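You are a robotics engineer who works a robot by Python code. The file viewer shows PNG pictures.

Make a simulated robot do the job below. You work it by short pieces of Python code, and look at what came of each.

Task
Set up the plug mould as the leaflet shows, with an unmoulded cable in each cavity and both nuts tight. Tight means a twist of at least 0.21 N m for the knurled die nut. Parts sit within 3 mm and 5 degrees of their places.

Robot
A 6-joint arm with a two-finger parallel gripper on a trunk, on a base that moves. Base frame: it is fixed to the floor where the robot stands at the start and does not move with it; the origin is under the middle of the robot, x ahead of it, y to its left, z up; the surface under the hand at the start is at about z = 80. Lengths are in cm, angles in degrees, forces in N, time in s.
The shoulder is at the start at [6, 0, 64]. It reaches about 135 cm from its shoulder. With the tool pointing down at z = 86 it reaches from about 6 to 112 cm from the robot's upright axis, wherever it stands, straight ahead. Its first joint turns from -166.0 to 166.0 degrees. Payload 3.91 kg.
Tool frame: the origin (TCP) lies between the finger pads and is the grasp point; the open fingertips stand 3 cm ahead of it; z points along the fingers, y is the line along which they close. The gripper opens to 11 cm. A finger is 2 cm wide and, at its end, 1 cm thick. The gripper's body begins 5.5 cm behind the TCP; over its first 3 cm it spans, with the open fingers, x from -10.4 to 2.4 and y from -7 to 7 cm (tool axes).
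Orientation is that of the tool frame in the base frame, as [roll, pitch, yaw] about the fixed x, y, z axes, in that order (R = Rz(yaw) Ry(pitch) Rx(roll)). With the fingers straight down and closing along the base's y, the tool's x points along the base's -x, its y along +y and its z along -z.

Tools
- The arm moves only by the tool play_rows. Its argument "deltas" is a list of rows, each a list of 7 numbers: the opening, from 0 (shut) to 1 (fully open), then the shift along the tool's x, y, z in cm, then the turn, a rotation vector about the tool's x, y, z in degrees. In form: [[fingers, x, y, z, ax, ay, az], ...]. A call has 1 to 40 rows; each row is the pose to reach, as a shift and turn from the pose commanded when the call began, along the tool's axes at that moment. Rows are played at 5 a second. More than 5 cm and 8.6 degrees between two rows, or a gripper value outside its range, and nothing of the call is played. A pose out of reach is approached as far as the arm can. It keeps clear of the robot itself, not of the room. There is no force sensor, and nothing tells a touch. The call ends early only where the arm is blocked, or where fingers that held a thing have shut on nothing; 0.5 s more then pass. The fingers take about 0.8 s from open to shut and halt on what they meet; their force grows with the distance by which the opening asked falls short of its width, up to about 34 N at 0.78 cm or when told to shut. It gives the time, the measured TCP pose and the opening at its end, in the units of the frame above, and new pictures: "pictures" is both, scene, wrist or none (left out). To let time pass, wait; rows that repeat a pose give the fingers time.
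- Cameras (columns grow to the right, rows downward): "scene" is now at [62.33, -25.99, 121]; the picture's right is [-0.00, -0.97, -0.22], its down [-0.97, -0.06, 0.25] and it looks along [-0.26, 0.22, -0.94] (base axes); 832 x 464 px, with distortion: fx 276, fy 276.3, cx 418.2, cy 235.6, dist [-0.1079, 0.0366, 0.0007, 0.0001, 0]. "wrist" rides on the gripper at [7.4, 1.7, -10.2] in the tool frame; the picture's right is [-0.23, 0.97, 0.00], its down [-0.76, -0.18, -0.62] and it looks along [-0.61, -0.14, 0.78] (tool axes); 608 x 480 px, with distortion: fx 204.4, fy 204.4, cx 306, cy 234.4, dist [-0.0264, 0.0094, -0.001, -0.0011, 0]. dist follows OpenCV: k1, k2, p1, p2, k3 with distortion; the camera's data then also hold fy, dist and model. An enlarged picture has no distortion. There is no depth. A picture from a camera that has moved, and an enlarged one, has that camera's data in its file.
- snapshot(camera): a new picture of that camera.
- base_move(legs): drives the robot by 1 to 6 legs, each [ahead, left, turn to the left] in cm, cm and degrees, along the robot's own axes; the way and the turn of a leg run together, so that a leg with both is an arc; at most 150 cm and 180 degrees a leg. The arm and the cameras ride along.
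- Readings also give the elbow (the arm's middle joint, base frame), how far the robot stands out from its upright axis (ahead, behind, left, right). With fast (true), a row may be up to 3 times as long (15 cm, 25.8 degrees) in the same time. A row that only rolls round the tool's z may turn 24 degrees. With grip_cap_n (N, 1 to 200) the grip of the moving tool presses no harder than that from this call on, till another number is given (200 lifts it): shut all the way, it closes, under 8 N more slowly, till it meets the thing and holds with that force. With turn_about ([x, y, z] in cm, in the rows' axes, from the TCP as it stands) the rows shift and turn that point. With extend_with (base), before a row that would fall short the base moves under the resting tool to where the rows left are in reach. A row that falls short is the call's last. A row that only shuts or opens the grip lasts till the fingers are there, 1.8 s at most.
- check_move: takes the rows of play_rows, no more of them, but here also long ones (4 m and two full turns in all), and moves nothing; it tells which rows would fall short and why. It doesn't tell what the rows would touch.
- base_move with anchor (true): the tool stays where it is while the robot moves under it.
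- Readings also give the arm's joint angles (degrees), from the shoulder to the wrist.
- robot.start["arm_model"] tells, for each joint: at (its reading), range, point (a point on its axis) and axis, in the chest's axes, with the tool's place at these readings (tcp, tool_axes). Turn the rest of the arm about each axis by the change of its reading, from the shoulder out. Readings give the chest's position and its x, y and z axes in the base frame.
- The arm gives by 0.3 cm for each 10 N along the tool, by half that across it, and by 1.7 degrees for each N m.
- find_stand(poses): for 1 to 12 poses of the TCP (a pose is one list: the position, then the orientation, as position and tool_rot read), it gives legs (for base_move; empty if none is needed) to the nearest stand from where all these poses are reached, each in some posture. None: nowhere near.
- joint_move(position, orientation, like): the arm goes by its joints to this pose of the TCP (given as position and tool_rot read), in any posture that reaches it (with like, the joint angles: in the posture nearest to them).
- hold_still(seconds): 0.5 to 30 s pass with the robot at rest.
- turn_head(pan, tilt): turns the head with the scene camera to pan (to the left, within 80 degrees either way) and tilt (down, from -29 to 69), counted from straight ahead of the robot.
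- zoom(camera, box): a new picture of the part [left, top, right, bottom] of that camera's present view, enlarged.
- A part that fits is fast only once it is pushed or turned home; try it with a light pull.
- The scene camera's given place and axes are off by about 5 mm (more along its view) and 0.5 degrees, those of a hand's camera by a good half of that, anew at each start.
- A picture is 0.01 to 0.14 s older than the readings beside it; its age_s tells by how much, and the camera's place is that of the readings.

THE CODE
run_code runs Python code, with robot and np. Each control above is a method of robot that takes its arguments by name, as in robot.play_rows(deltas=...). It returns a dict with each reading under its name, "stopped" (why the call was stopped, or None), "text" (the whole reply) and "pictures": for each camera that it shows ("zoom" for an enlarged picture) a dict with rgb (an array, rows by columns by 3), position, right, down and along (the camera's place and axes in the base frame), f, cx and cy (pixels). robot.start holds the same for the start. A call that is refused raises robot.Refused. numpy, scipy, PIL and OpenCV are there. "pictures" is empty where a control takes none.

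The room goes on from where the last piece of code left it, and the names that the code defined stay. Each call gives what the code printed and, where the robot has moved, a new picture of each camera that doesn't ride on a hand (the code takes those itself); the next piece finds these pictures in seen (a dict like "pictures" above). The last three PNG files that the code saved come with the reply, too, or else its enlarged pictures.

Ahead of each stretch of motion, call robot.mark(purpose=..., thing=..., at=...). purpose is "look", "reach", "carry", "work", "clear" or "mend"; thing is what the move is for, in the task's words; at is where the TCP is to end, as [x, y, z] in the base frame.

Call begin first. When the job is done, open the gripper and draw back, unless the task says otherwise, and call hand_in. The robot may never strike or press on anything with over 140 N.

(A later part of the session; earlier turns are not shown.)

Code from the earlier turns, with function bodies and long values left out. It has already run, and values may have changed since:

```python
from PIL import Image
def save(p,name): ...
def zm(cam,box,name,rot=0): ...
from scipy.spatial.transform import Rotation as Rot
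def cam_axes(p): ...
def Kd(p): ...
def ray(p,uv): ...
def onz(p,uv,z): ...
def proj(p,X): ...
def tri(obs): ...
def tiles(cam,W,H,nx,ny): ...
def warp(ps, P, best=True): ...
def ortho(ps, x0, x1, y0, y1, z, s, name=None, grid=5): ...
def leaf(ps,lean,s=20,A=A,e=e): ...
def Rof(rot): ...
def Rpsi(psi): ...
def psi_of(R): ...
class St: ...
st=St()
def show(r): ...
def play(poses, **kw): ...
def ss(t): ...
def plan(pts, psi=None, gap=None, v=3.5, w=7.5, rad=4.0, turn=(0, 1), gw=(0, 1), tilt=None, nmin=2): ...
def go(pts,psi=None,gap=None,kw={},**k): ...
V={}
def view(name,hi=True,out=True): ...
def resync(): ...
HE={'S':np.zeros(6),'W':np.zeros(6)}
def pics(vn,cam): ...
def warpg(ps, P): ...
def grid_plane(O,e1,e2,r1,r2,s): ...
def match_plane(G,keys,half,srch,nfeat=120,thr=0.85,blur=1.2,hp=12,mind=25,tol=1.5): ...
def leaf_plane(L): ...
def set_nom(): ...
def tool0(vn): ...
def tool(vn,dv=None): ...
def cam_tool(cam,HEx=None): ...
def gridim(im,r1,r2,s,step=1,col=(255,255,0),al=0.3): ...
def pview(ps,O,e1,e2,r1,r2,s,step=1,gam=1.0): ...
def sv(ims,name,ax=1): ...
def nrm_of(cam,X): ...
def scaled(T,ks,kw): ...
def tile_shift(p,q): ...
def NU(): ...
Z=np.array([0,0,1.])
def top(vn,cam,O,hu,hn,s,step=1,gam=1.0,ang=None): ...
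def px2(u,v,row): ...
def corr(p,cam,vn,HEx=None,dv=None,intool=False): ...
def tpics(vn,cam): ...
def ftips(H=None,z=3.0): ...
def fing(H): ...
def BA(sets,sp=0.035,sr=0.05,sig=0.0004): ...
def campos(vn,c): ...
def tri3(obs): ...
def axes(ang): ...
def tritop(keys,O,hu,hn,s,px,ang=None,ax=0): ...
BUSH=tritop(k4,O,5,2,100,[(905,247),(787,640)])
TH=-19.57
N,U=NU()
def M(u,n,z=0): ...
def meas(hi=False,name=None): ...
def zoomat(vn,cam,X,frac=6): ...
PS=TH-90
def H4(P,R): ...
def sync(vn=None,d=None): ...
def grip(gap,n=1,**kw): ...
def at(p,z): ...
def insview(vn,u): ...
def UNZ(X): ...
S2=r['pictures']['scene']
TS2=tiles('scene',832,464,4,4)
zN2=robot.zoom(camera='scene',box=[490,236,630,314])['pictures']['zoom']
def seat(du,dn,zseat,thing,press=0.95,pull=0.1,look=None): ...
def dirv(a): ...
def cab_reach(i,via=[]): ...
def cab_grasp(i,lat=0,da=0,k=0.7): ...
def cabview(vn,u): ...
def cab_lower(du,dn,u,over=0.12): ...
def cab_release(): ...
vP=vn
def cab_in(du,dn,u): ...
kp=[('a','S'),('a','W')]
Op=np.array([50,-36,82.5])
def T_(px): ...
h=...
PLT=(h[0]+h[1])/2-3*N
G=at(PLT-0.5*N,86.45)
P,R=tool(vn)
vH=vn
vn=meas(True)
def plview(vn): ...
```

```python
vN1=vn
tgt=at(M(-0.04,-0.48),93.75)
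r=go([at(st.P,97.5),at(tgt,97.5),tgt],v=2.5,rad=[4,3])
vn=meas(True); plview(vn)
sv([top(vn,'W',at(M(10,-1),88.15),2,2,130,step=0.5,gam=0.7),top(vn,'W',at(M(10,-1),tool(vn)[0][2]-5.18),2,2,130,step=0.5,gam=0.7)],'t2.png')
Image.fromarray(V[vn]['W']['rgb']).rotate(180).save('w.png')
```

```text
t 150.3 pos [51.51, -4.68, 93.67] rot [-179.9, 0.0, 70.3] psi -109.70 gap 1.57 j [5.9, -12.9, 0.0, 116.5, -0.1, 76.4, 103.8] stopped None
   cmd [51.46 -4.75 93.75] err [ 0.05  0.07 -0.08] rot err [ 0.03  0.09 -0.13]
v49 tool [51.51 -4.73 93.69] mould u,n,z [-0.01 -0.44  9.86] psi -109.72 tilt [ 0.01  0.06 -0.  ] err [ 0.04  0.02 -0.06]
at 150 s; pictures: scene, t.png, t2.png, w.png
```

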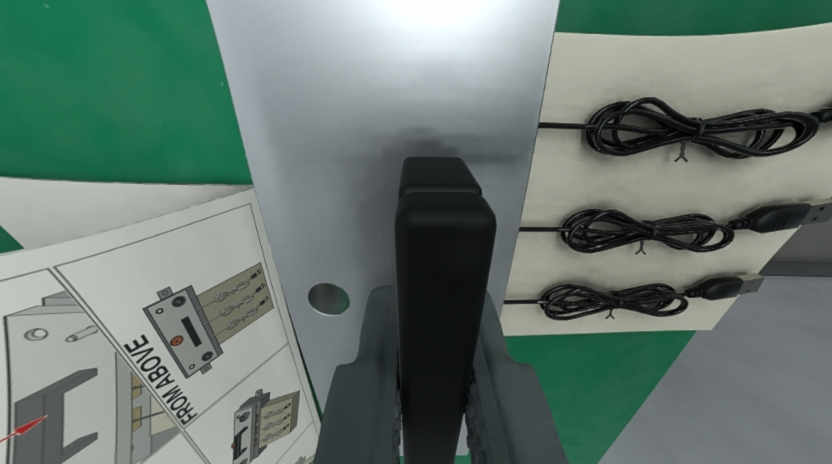

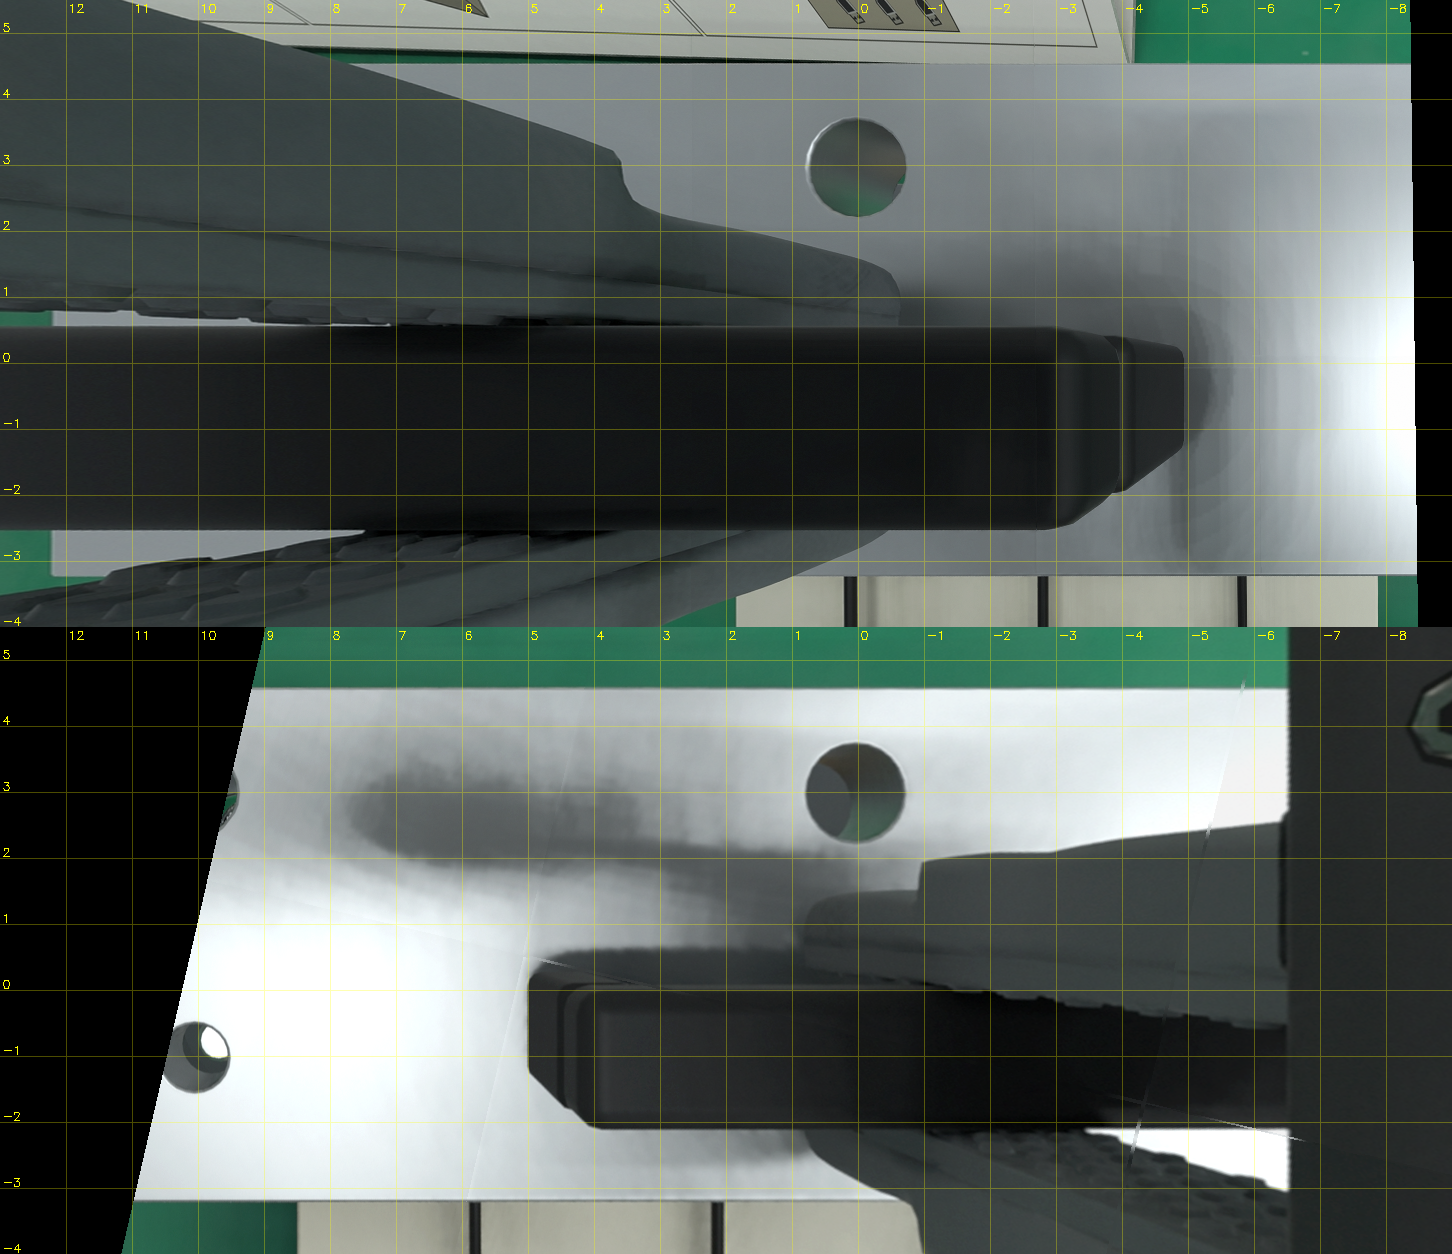

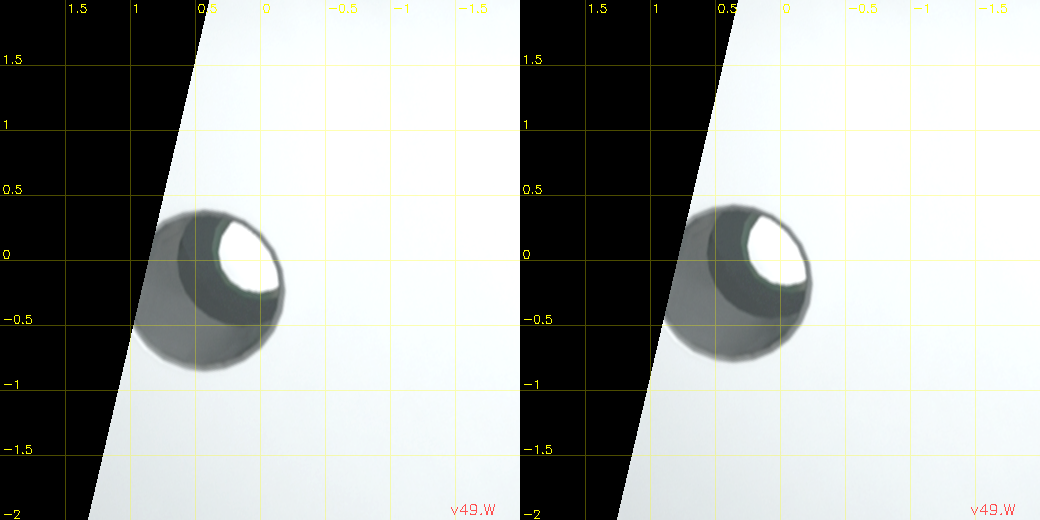

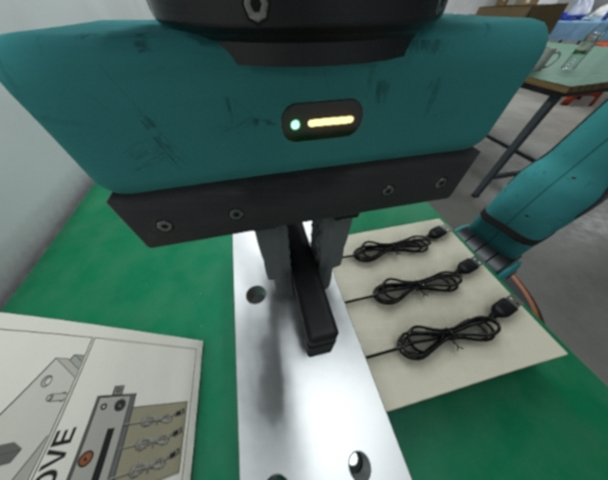

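```python
p=st.P-0.03*U-0.01*N
r=go([p-Z*0.2,at(p,91.05)],v=0.5,rad=0.1)
vn=meas()
if tool(vn)[0][2]<91.13:
    robot.mark(purpose='work',thing='top plate',at=list(at(p,90.05)))
    r=go([at(p,89.5)],v=0.4); vn=meas(True); plview(vn)
    Image.fromarray(V[vn]['W']['rgb']).rotate(180).save('w.png')
```

```text
t 152.2 pos [51.5, -4.84, 91.06] rot [-179.9, 0.0, 70.3] psi -109.70 gap 1.57 j [6.0, -12.4, 0.0, 118.9, -0.1, 73.4, 103.7] stopped None
   cmd [51.44 -4.77 91.05] err [ 0.06 -0.07  0.01] rot err [ 0.03  0.09 -0.13]
v50 tool [51.52 -4.79 91.05] mould u,n,z [-0.06 -0.41  7.22] psi -109.69 tilt [0.03 0.06 0.  ] err [ 0.08 -0.01  0.  ]
t 153.8 pos [51.55, -4.92, 90.01] rot [179.8, 0.1, 70.4] psi -109.60 gap 1.57 j [6.0, -12.2, 0.0, 120.0, -0.1, 72.0, 103.7] stopped None
   cmd [51.44 -4.77 89.5 ] err [ 0.11 -0.15  0.51] rot err [-0.16 -0.15 -0.03]
v51 tool [51.54 -4.85 90.  ] mould u,n,z [-0.11 -0.37  6.17] psi -109.63 tilt [-0.11 -0.2   0.  ] err [ 0.1  -0.08  0.5 ]
at 154 s; pictures: scene, t.png, w.png
```

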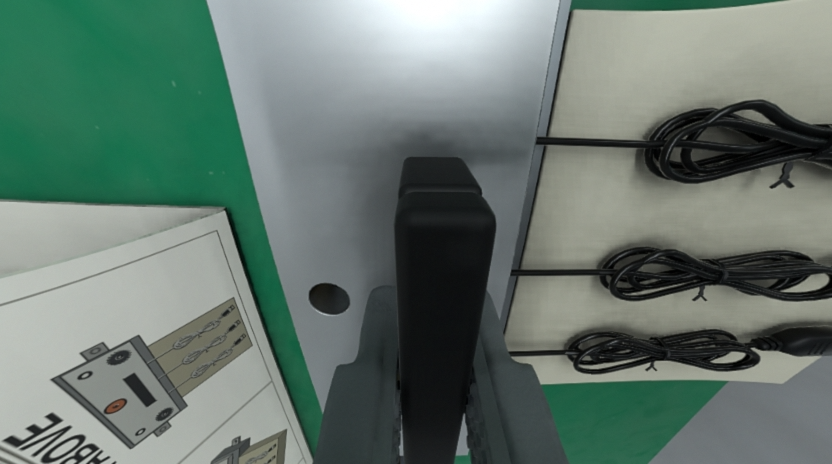

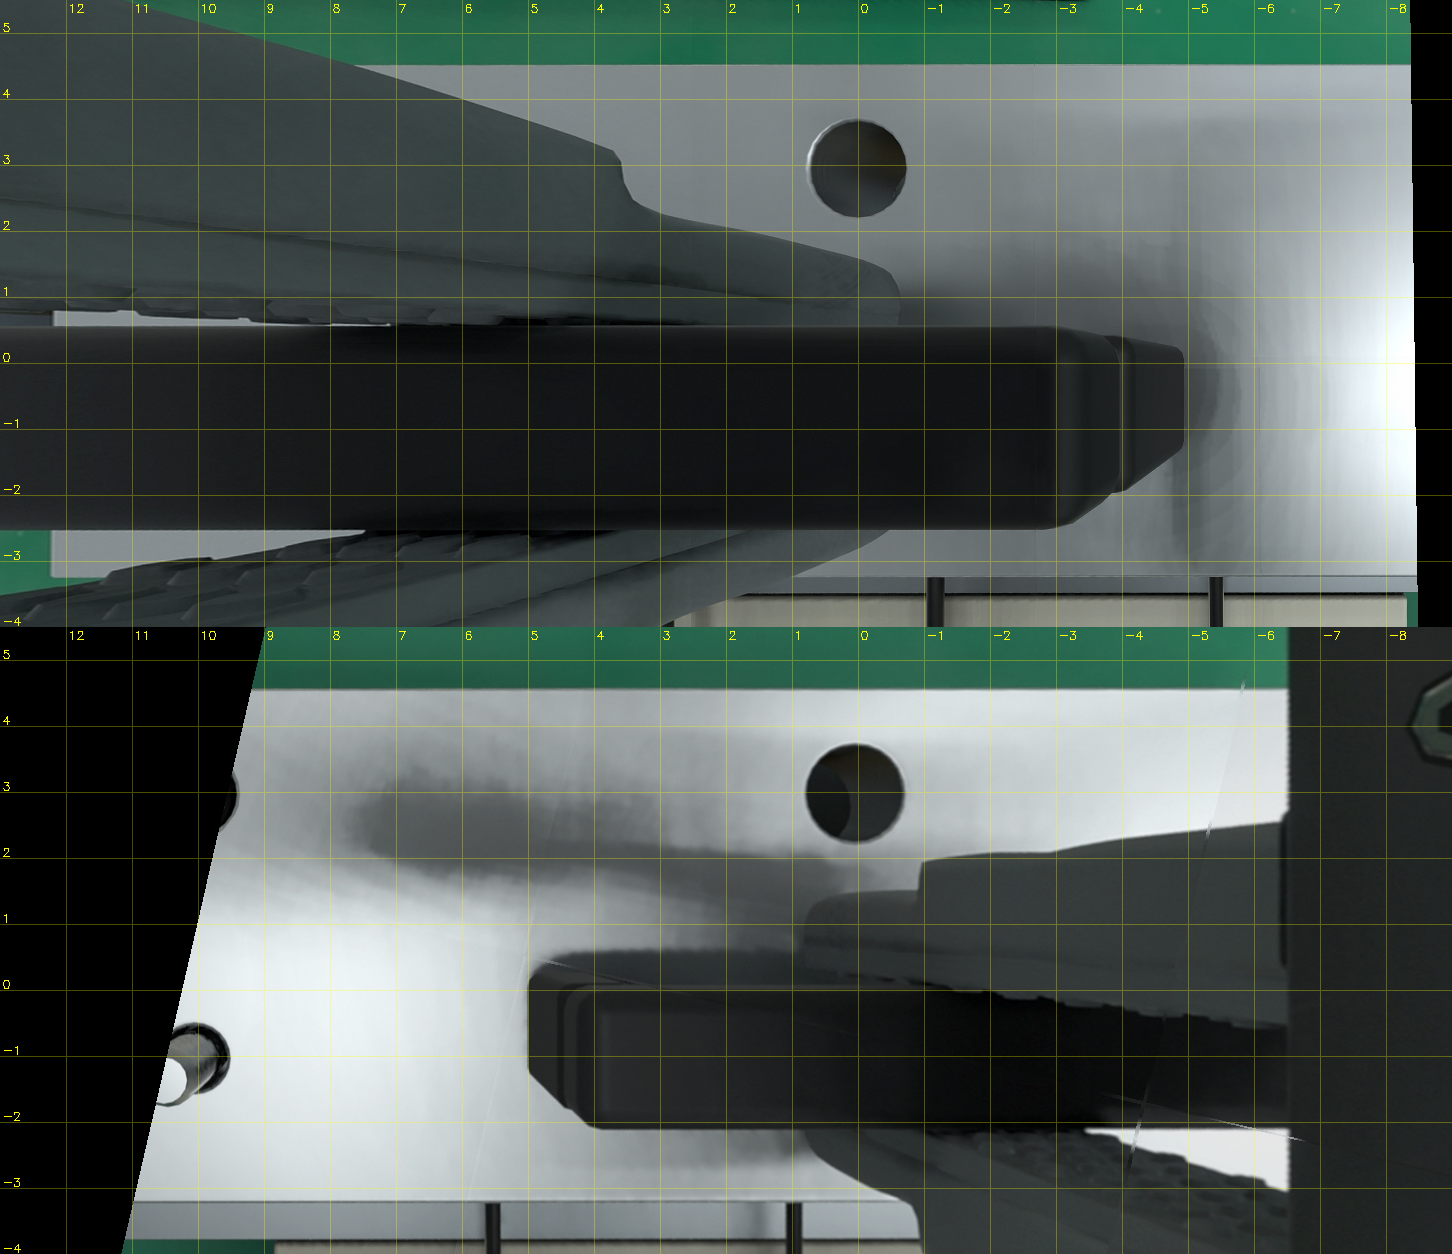

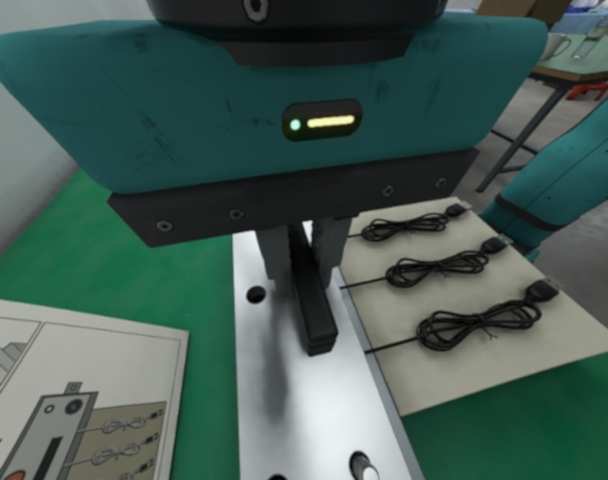

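```python
robot.mark(purpose='clear',thing='top plate',at=list(at(p,96)))
r=play([(at(p,89.95),st.R,0),(at(p,90.05),st.R,3.4/11)])
G=at(BUSH,85.35)
robot.mark(purpose='reach',thing='sprue bushing',at=list(G))
r=go([at(st.P,98),at(G,98),G+Z*1.8],psi=TH,gap=4.4,v=3.3,w=8.3,rad=[4,5],gw=(0.15,0.6),turn=(0.12,0.85))
vn=meas(True)
P,R=tool(vn); print(R.T@(BUSH-P))
sv([top(vn,c,BUSH,3,3,90,gam=0.8) for c in 'SW'],'t.png')
Image.fromarray(V[vn]['W']['rgb']).rotate(180).save('w.png')
```

```text
t 154.7 pos [51.55, -4.89, 90.0] rot [179.9, 0.1, 70.4] psi -109.60 gap 3.37 j [6.0, -12.2, 0.0, 120.0, -0.1, 72.0, 103.7] stopped None
   cmd [51.44 -4.77 90.05] err [ 0.11 -0.12 -0.05] rot err [-0.13 -0.06 -0.03]
t 158.8 pos [61.97, 15.88, 87.2] rot [179.9, 0.0, 160.4] psi -19.60 gap 4.29 j [-15.9, 0.5, 0.0, 110.5, 0.0, 68.6, 35.3] stopped None
   cmd [62.1  15.96 87.15] err [-0.13 -0.08  0.05] rot err [ 0.09 -0.03 -0.03]
v52 tool [62.01 15.92 87.21] mould u,n,z [22.96  2.54  3.38] psi -19.56 tilt [ 0.13 -0.03 -0.  ] err [-0.09 -0.04  0.06]
[-0.07  0.06  3.87]
at 159 s; pictures: scene, t.png, w.png
```

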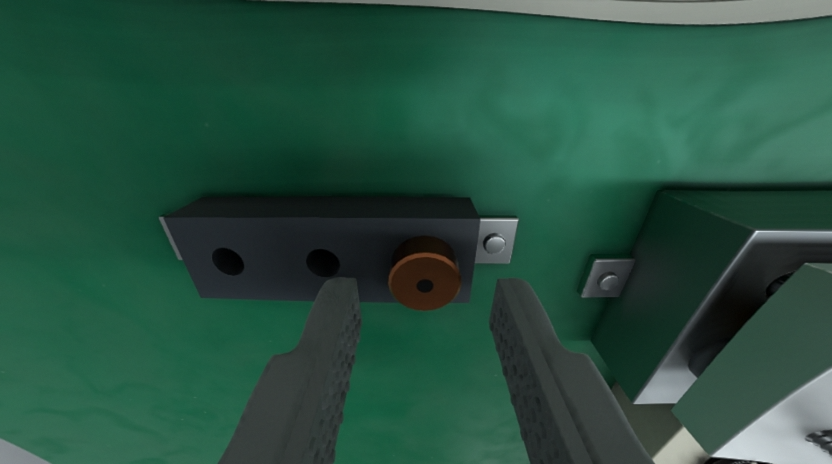

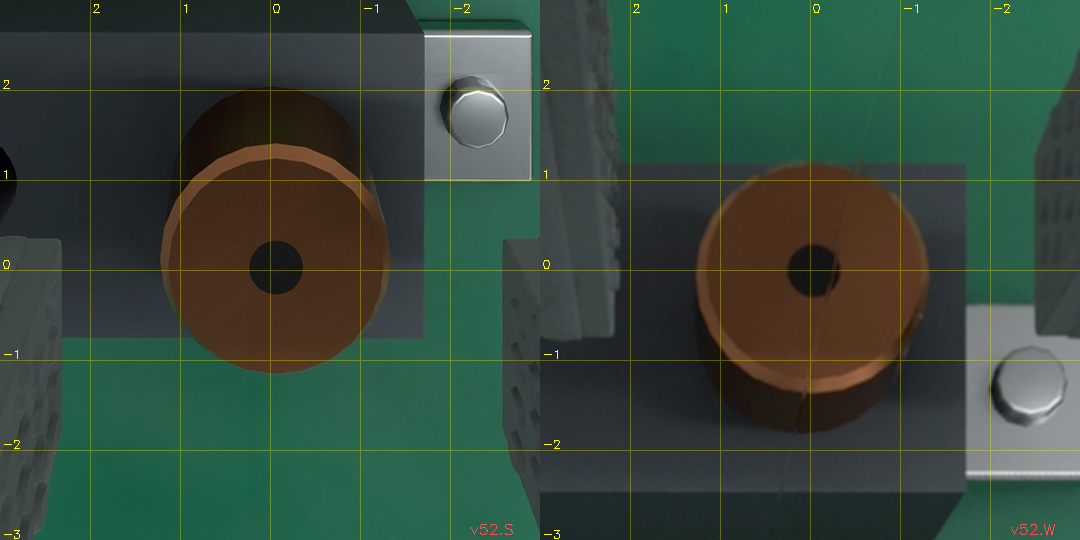

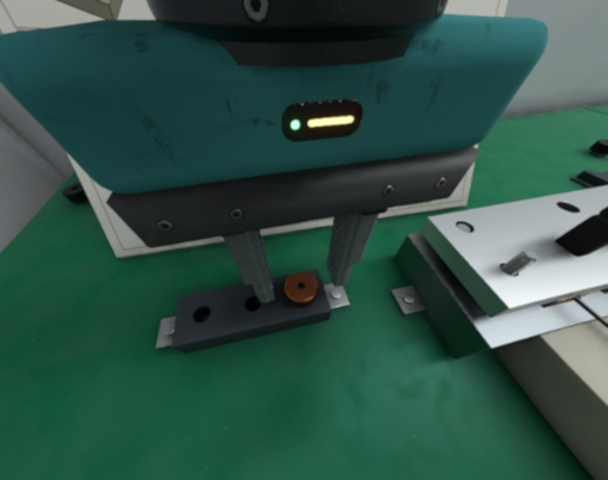

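```python
vBu=vn
r=go([G+0.05*N-0.06*Z],gap=3.8,v=1.2)
r=grip(0)
tgt=at(M(-0.04,3.05),91.75)
robot.mark(purpose='carry',thing='sprue bushing',at=list(at(tgt,89.73)))
r=go([at(st.P,96),at(tgt,96),tgt],v=3.0,rad=[4,3])
vn=meas(True)
sv([np.hstack([top(vn,c,at(M(0,3),86.43),3,3,90,gam=0.8) for c in 'SW']),np.hstack([pview(tpics(vn,c),[0,0,2.0],[0,1,0],[1,0,0],(3,-3),(-3,3),90,gam=0.7) for c in 'SW'])],'t.png',0)
```

```text
t 159.7 pos [62.13, 15.85, 85.31] rot [179.9, 0.0, 160.4] psi -19.60 gap 3.79 j [-15.9, 1.1, 0.0, 111.9, 0.0, 66.7, 35.4] stopped None
   cmd [62.15 15.94 85.29] err [-0.02 -0.09  0.02] rot err [ 0.09 -0.03 -0.03]
t 160.2 pos [62.09, 15.84, 85.29] rot [180.0, 0.0, 160.4] psi -19.60 gap 2.49 j [-15.9, 1.1, 0.0, 111.9, 0.0, 66.7, 35.4] stopped None
   cmd [62.15 15.94 85.29] err [-0.06 -0.1   0.  ] rot err [ 0.   -0.   -0.03]
t 163.7 pos [54.81, -5.89, 91.85] rot [180.0, 0.0, 160.4] psi -19.60 gap 2.49 j [6.9, -9.2, 0.0, 115.4, 0.0, 73.6, 12.5] stopped None
   cmd [54.79 -5.93 91.75] err [0.02 0.04 0.1 ] rot err [ 0.   -0.   -0.03]
v53 tool [54.78 -5.92 91.85] mould u,n,z [-0.03  3.04  8.02] psi -19.54 tilt [ 0.04  0.01 -0.  ] err [-0.01  0.01  0.1 ]
at 164 s; pictures: scene, t.png
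```

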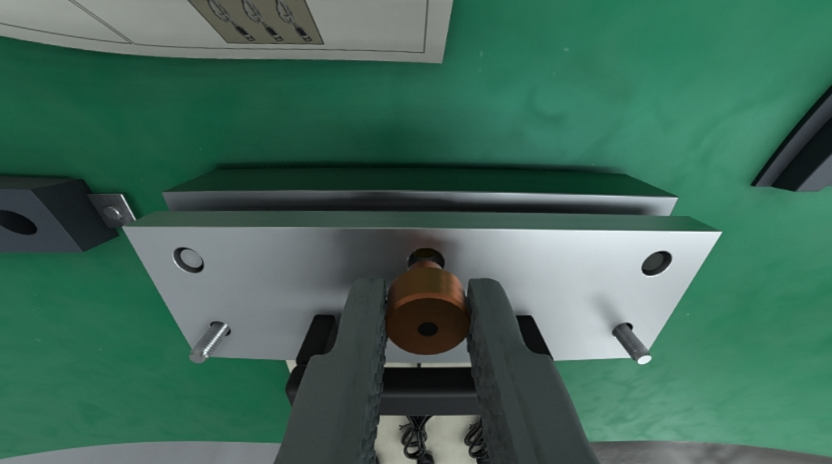

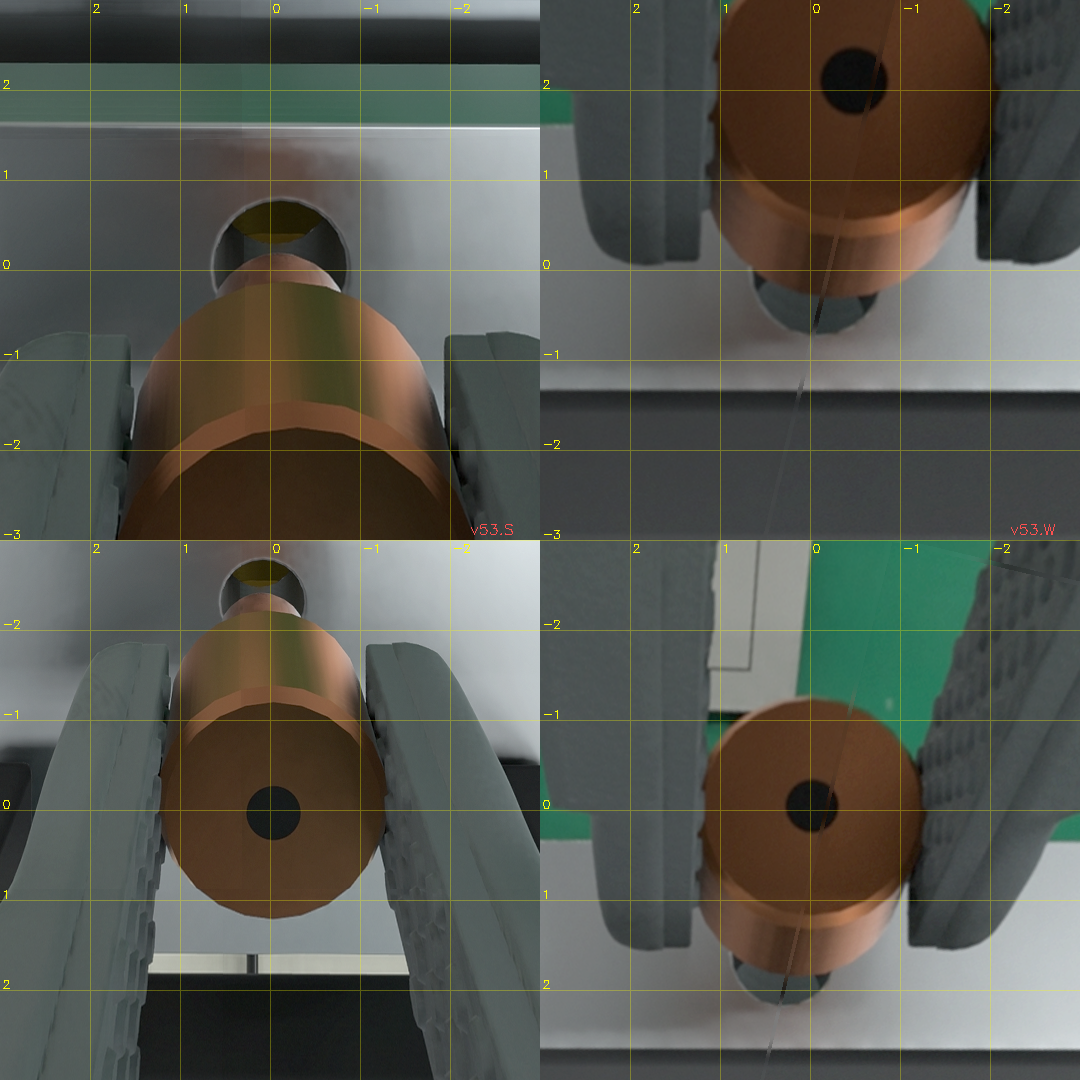

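```python
p=st.P-0.03*U-0.01*N; ez=0.08
r=go([p-Z*0.2,at(p,90.75-ez)],v=0.4,rad=0.1)
vn=meas()
if tool(vn)[0][2]<90.86:
    robot.mark(purpose='work',thing='sprue bushing',at=list(at(p,89.68)))
    r=go([at(p,89.68-0.85-ez)],v=0.5); vn=meas(True); vs=[vn]; z=tool(vn)[0][2]
    if z<89.8:
        r=go([at(p,z+0.1-ez)],v=0.5); vn=meas(True); vs.append(vn)
    sv([pview(tpics(v_,'S'),[-1.3,0,0],[0,1,0],[0,0,1],(3.5,-3.5),(1.5,4.5),150,step=0.5,gam=0.7) for v_ in vs],'t.png',0)
```

```text
t 165.0 pos [54.82, -6.05, 90.71] rot [180.0, -0.1, 160.4] psi -19.60 gap 2.49 j [7.0, -9.0, 0.0, 116.3, 0.0, 72.6, 12.5] stopped None
   cmd [54.77 -5.95 90.67] err [ 0.05 -0.1   0.04] rot err [ 0.03  0.09 -0.03]
v54 tool [54.79 -6.01 90.76] mould u,n,z [-0.12  3.08  6.93] psi -19.53 tilt [ 0.08  0.11 -0.  ] err [ 0.02 -0.06  0.09]
t 166.5 pos [54.83, -5.89, 89.69] rot [179.8, 0.0, 160.4] psi -19.60 gap 2.49 j [7.1, -8.7, 0.0, 117.3, 0.1, 71.2, 12.4] stopped None
   cmd [54.77 -5.95 88.75] err [0.06 0.06 0.94] rot err [ 0.19 -0.07 -0.03]
v55 tool [54.76 -5.93 89.67] mould u,n,z [-0.05  3.02  5.84] psi -19.50 tilt [ 0.17 -0.12  0.  ] err [-0.01  0.02  0.92]
t 167.2 pos [54.84, -5.93, 89.69] rot [-180.0, 0.2, 160.7] psi -19.30 gap 2.49 j [7.1, -8.8, 0.0, 117.3, 0.1, 71.3, 12.3] stopped None
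   cmd [54.77 -5.95 89.69] err [ 0.07  0.02 -0.  ] rot err [-0.07 -0.19  0.27]
v56 tool [54.77 -5.97 89.68] mould u,n,z [-0.09  3.05  5.85] psi -19.40 tilt [ 0.09 -0.11  0.  ] err [ 0.   -0.02 -0.02]
at 167 s; pictures: scene, t.png
```

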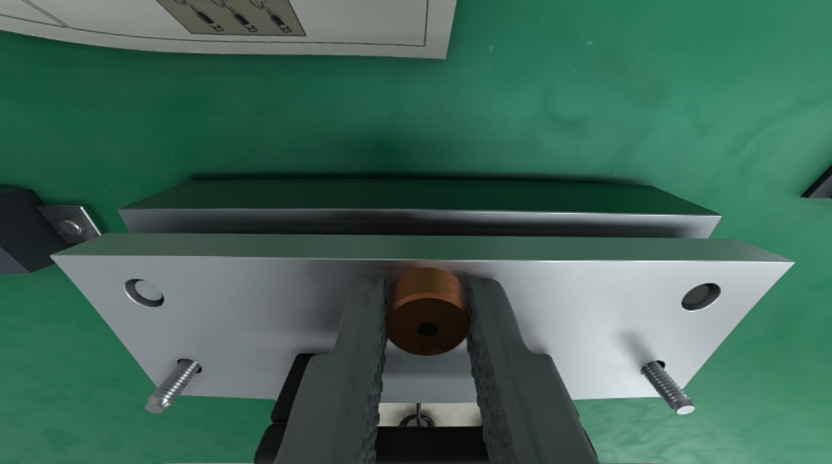

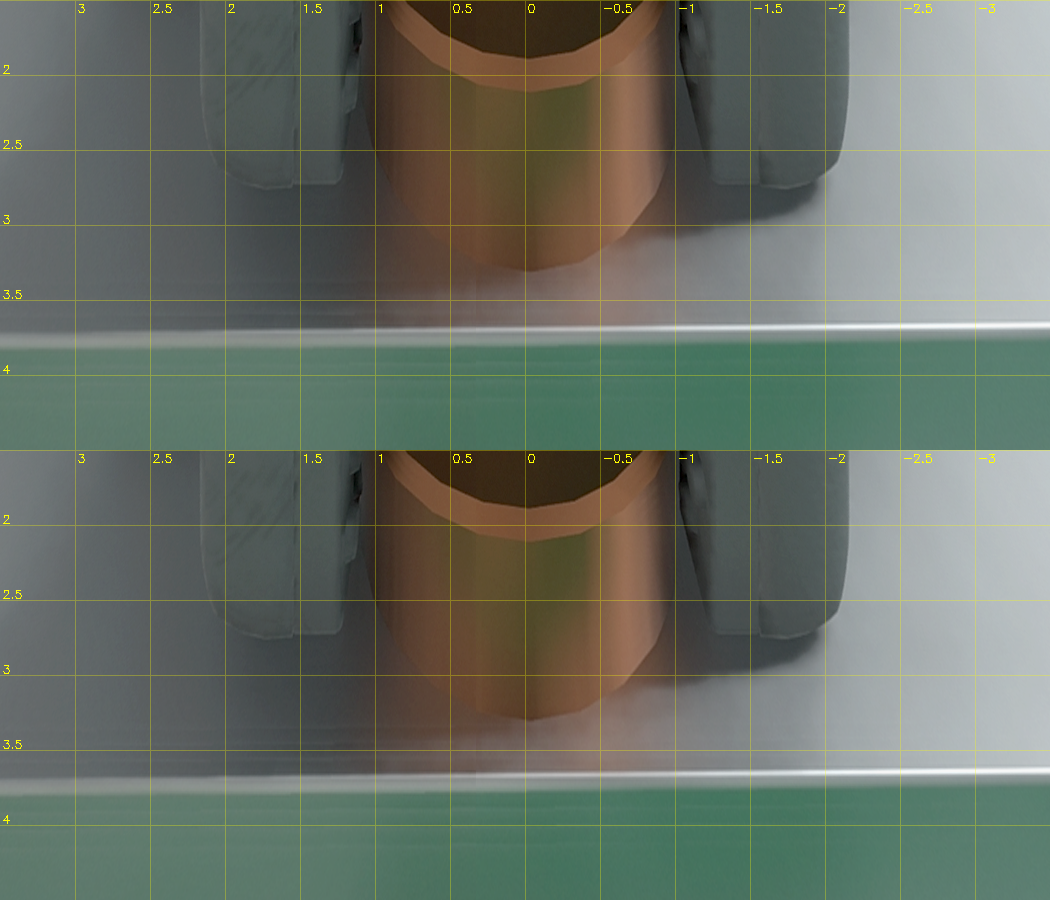

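```python
kn=[(vH,'S'),(vN1,'S'),('a','S'),('a','W')]; On=np.array([57.6,-41.2,81.8])
sv([top(v_,c,On,2.2,2.2,85,gam=0.5) for v_,c in kn],'t.png')
def corrS(p):
    R=cam_axes(p); h=HE['S']; o=p['position']+R@h[:3]+HE['G'][:3]; R=Rot.from_rotvec(HE['G'][3:],degrees=True).as_matrix()@R@Rot.from_rotvec(h[3:],degrees=True).as_matrix()
    q=dict(p); q.update(position=o,right=R[:,0],down=R[:,1],along=R[:,2],cx=p['cx']-0.5,cy=p['cy']-0.5); return q
On2=np.array([92.0,33.4,81.8])
sv([pview([corrS(q) for q in [S2]+TS2+[zN2]],On2,U,N,(3,-3),(3,-3),85,gam=0.5),top(vBu,'W',On2,3,3,85,gam=0.5)],'t2.png')
Image.fromarray((255*(S2['rgb']/255.)**0.7).astype(np.uint8)).resize((1664,928),Image.BICUBIC).save('t3.png')
```

```text
at 167 s; pictures: t.png, t2.png, t3.png
```

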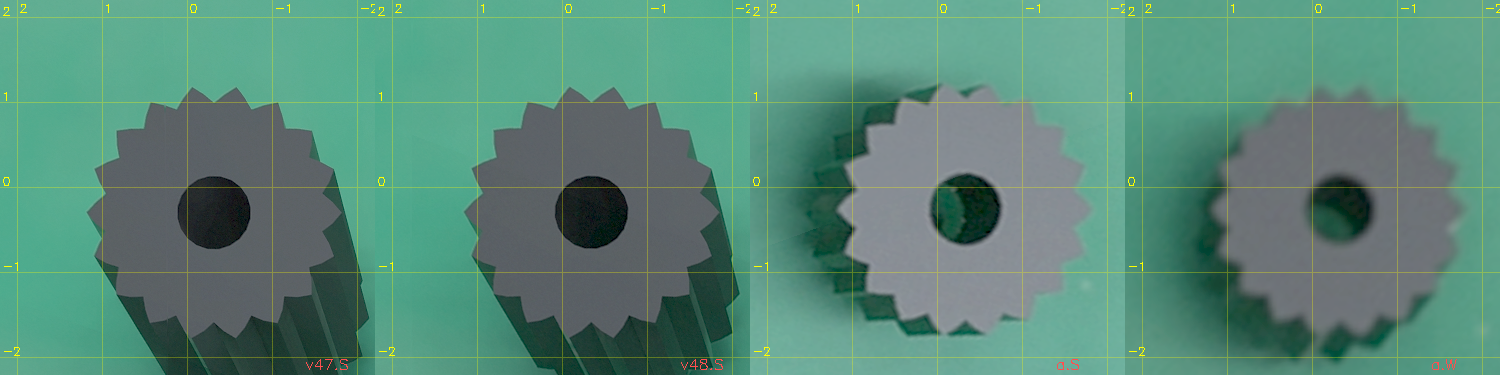

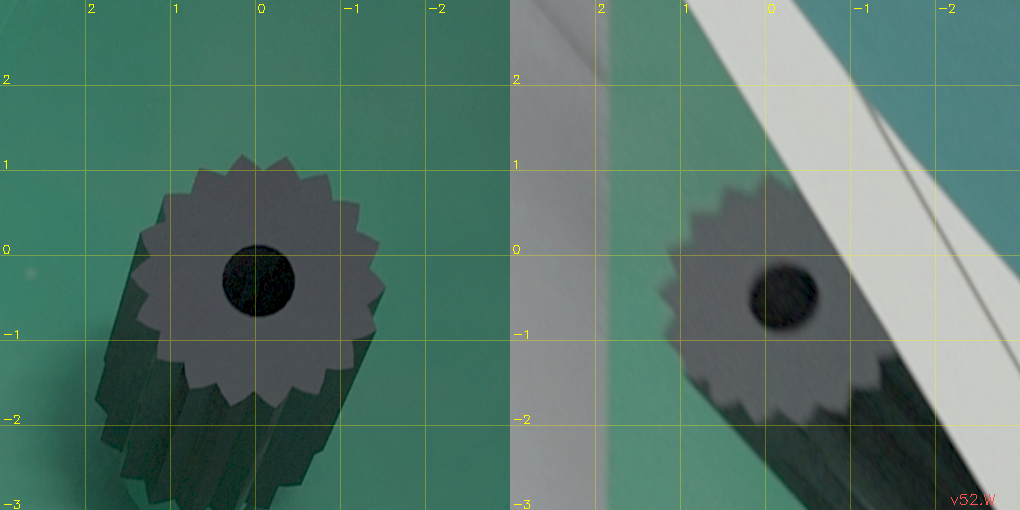

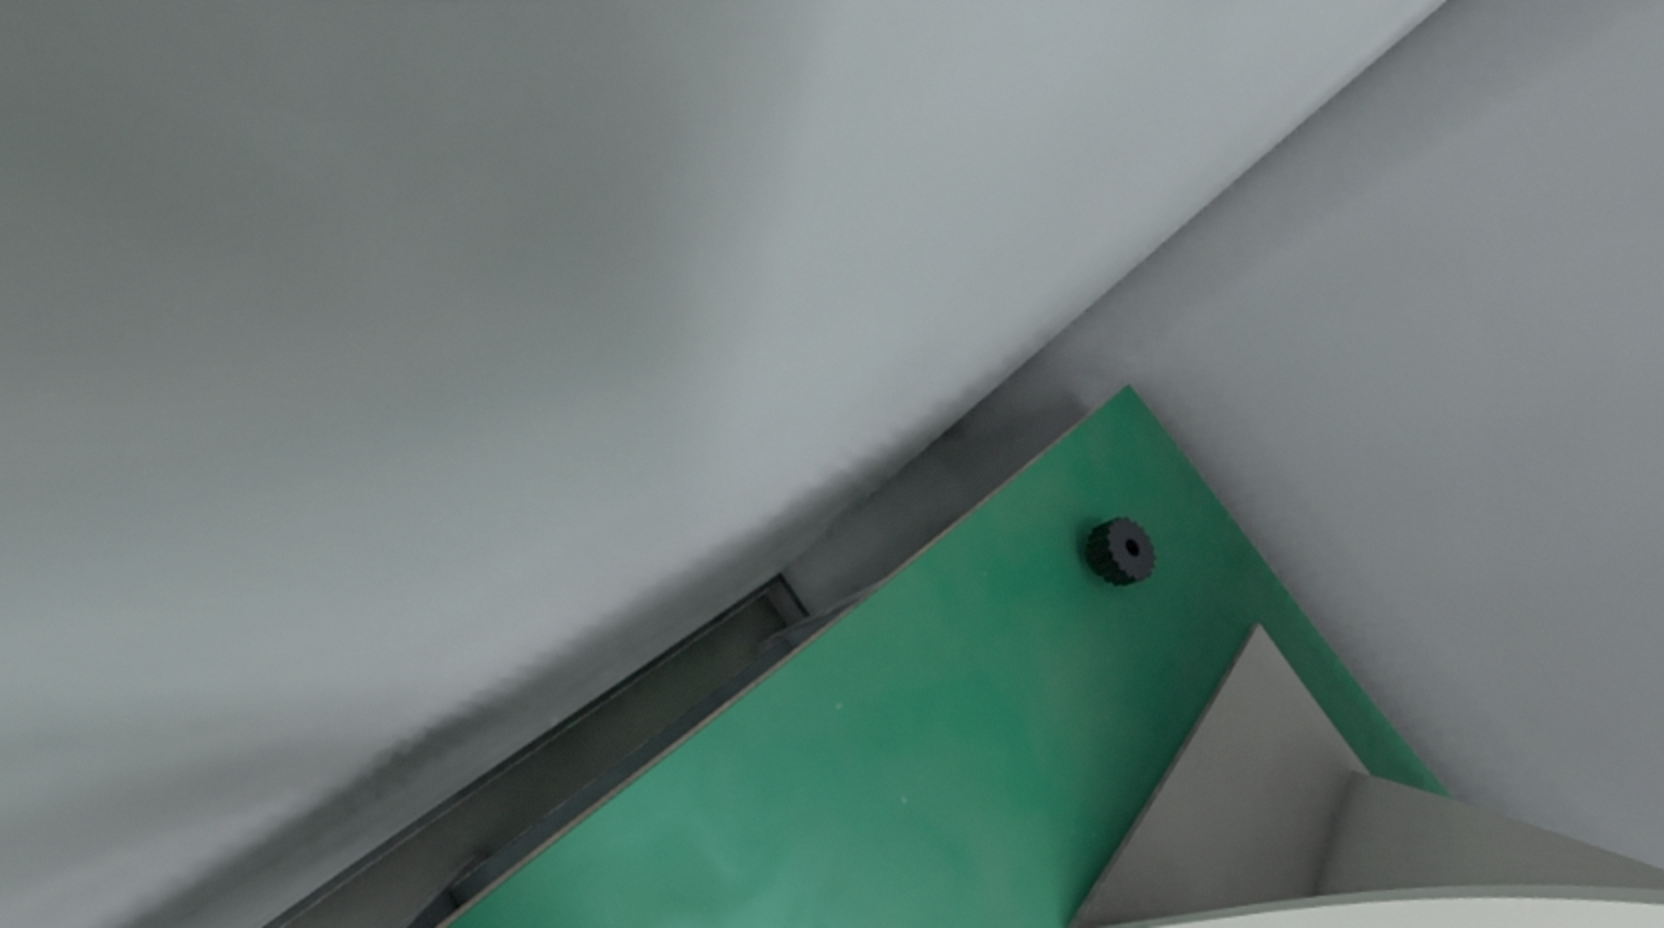

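```python
NUT1=On-0.33*U-0.28*N; NUT2=On2-0.1*U-0.35*N; print(UNZ(NUT1),UNZ(NUT2))
robot.mark(purpose='clear',thing='sprue bushing',at=list(at(p,96)))
r=play([(st.P-Z*0.05,st.R,4.0/11)])
G=at(NUT1,83.3)+np.array([-0.12,0.1,0])
robot.mark(purpose='reach',thing='knurled die nut',at=list(G))
r=go([at(st.P,96),at(G,96),G],psi=TH+90,gap=4.8,v=3.3,w=8.3,rad=[3,6],gw=(0.15,0.6),turn=(0.22,0.88))
vn=meas(True)
P,R=tool(vn); print(R.T@(NUT1-P))
sv([top(vn,c,NUT1,3,3,90,gam=0.6) for c in 'SW'],'t.png')
```

```text
[[-32.66  17.23  -2.03]] [[49.38 24.59 -2.03]]
t 167.8 pos [54.83, -5.93, 89.68] rot [179.8, 0.0, 160.5] psi -19.50 gap 3.98 j [7.1, -8.8, 0.0, 117.3, 0.2, 71.3, 12.3] stopped None
   cmd [54.77 -5.95 89.64] err [0.06 0.02 0.04] rot err [ 0.19 -0.07  0.07]
t 172.7 pos [57.2, -41.5, 83.29] rot [179.9, 0.3, -109.8] psi 70.20 gap 4.68 j [39.1, 8.8, 0.0, 104.9, 0.3, 66.2, -109.4] stopped None
   cmd [ 57.11 -41.32  83.3 ] err [ 0.09 -0.18 -0.01] rot err [ 0.32 -0.01 -0.23]
v57 tool [ 57.23 -41.43  83.31] mould u,n,z [-32.67  17.24  -0.52] psi 70.17 tilt [ 0.22 -0.03  0.  ] err [ 0.12 -0.11  0.01]
[-0.    0.    1.51]
at 173 s; pictures: scene, t.png
```

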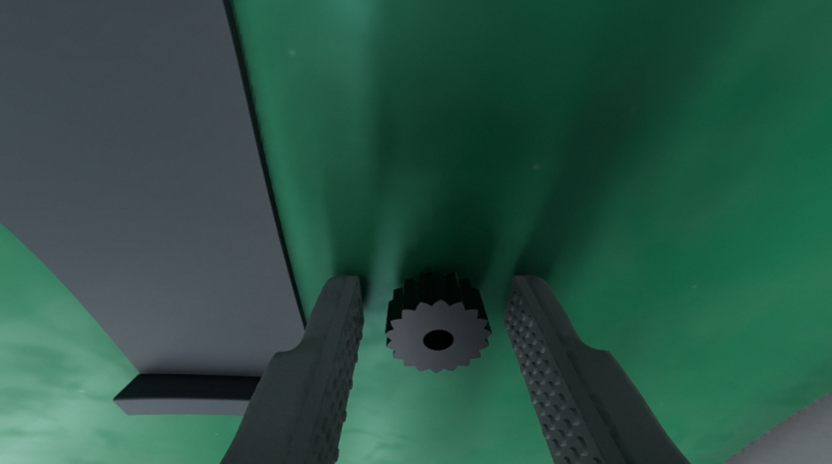

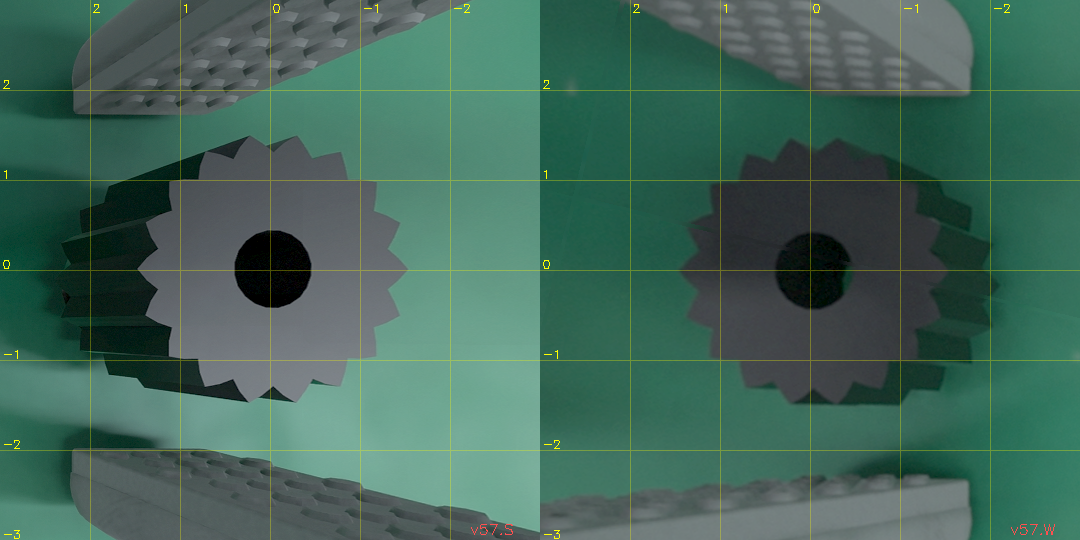

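```python
r=grip(0)
SR=at(M(-10,-1),88.15); SL=at(M(10,-1),88.15)
tgt=at(SR,92.0)
robot.mark(purpose='carry',thing='knurled die nut',at=list(at(tgt,91.3)))
r=go([at(st.P,96),at(tgt,96),tgt],psi=146,v=3.0,w=8.3,rad=[4,3],turn=(0.15,0.9))
vn=meas(True)
def nutview(vn,S_):
    sv([np.hstack([top(vn,c,at(S_,86.43),3,3,80,gam=0.7) for c in 'SW']),np.hstack([pview(tpics(vn,c),[0,0,1.5],[0,1,0],[1,0,0],(3,-3),(-3,3),80,gam=0.6) for c in 'SW'])],'t.png',0)
nutview(vn,SR)
```

```text
t 173.4 pos [57.38, -41.26, 83.48] rot [179.8, 0.3, -109.7] psi 70.30 gap 2.77 j [39.0, 8.8, 0.0, 104.9, 0.3, 66.3, -109.4] stopped None
   cmd [ 57.11 -41.32  83.3 ] err [0.27 0.06 0.18] rot err [ 0.35  0.09 -0.13]
t 177.8 pos [47.75, -13.89, 92.01] rot [-180.0, -0.1, -33.8] psi 146.20 gap 2.77 j [18.5, -14.3, 0.0, 119.6, 0.0, 74.6, -164.8] stopped None
   cmd [ 47.64 -13.96  92.  ] err [0.11 0.07 0.01] rot err [-0.06 -0.08  0.2 ]
v58 tool [ 47.74 -13.93  91.99] mould u,n,z [-9.94 -0.91  8.16] psi 146.21 tilt [-0.05 -0.07 -0.  ] err [ 0.11  0.03 -0.01]
at 178 s; pictures: scene, t.png
```

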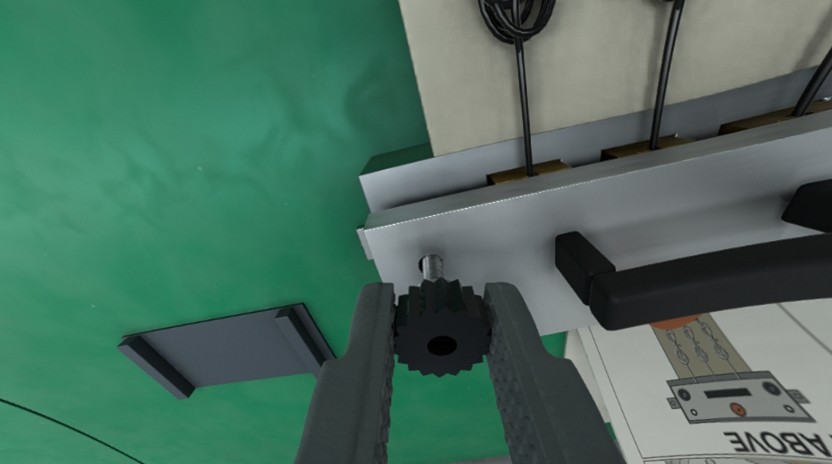

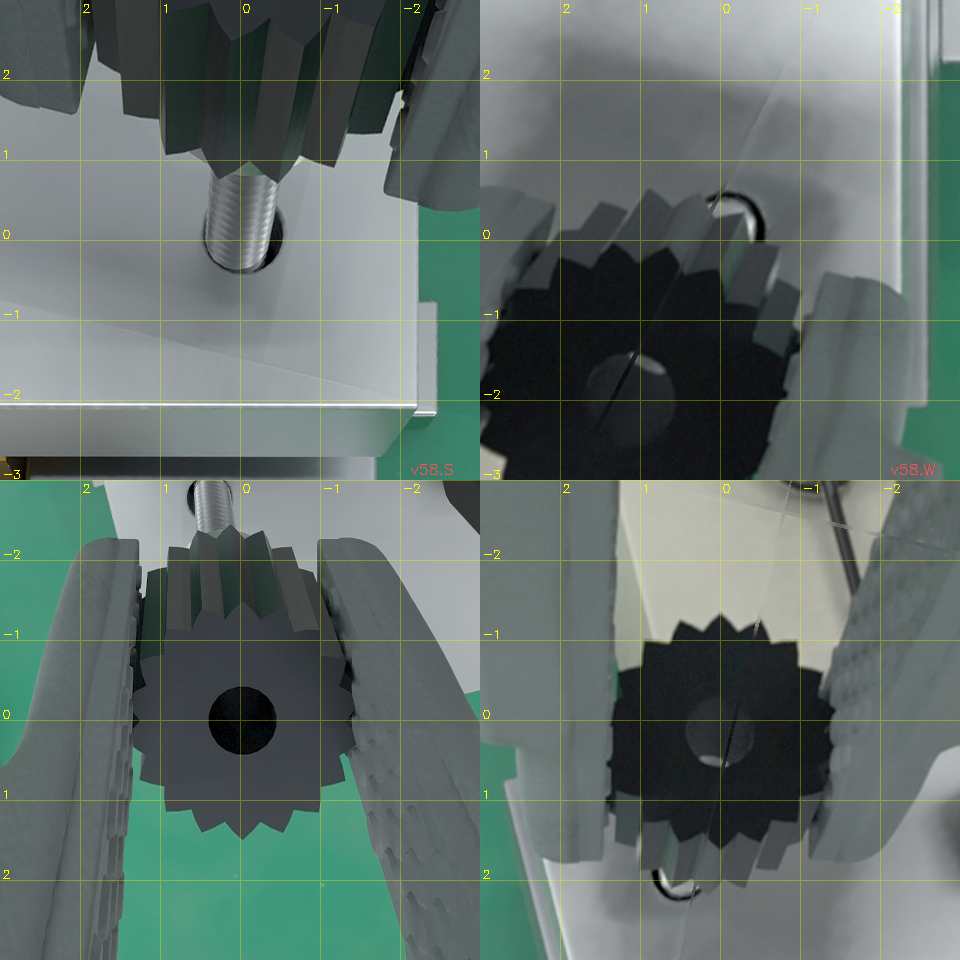

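```python
p=st.P-0.025*U-0.12*N
r=go([p-Z*0.1,at(p,91.3)],v=0.25,rad=0.05)
vn=meas(True); nutview(vn,SR)
```

```text
t 179.4 pos [47.6, -13.96, 91.32] rot [-180.0, -0.1, -33.8] psi 146.20 gap 2.77 j [18.6, -14.3, 0.0, 120.4, 0.1, 73.9, -164.9] stopped None
   cmd [ 47.51 -13.94  91.3 ] err [ 0.09 -0.02  0.02] rot err [-0.06 -0.08  0.2 ]
v59 tool [ 47.57 -14.    91.28] mould u,n,z [-10.06  -1.04   7.45] psi 146.17 tilt [-0.06 -0.09 -0.  ] err [ 0.06 -0.06 -0.02]
at 179 s; pictures: scene, t.png
```

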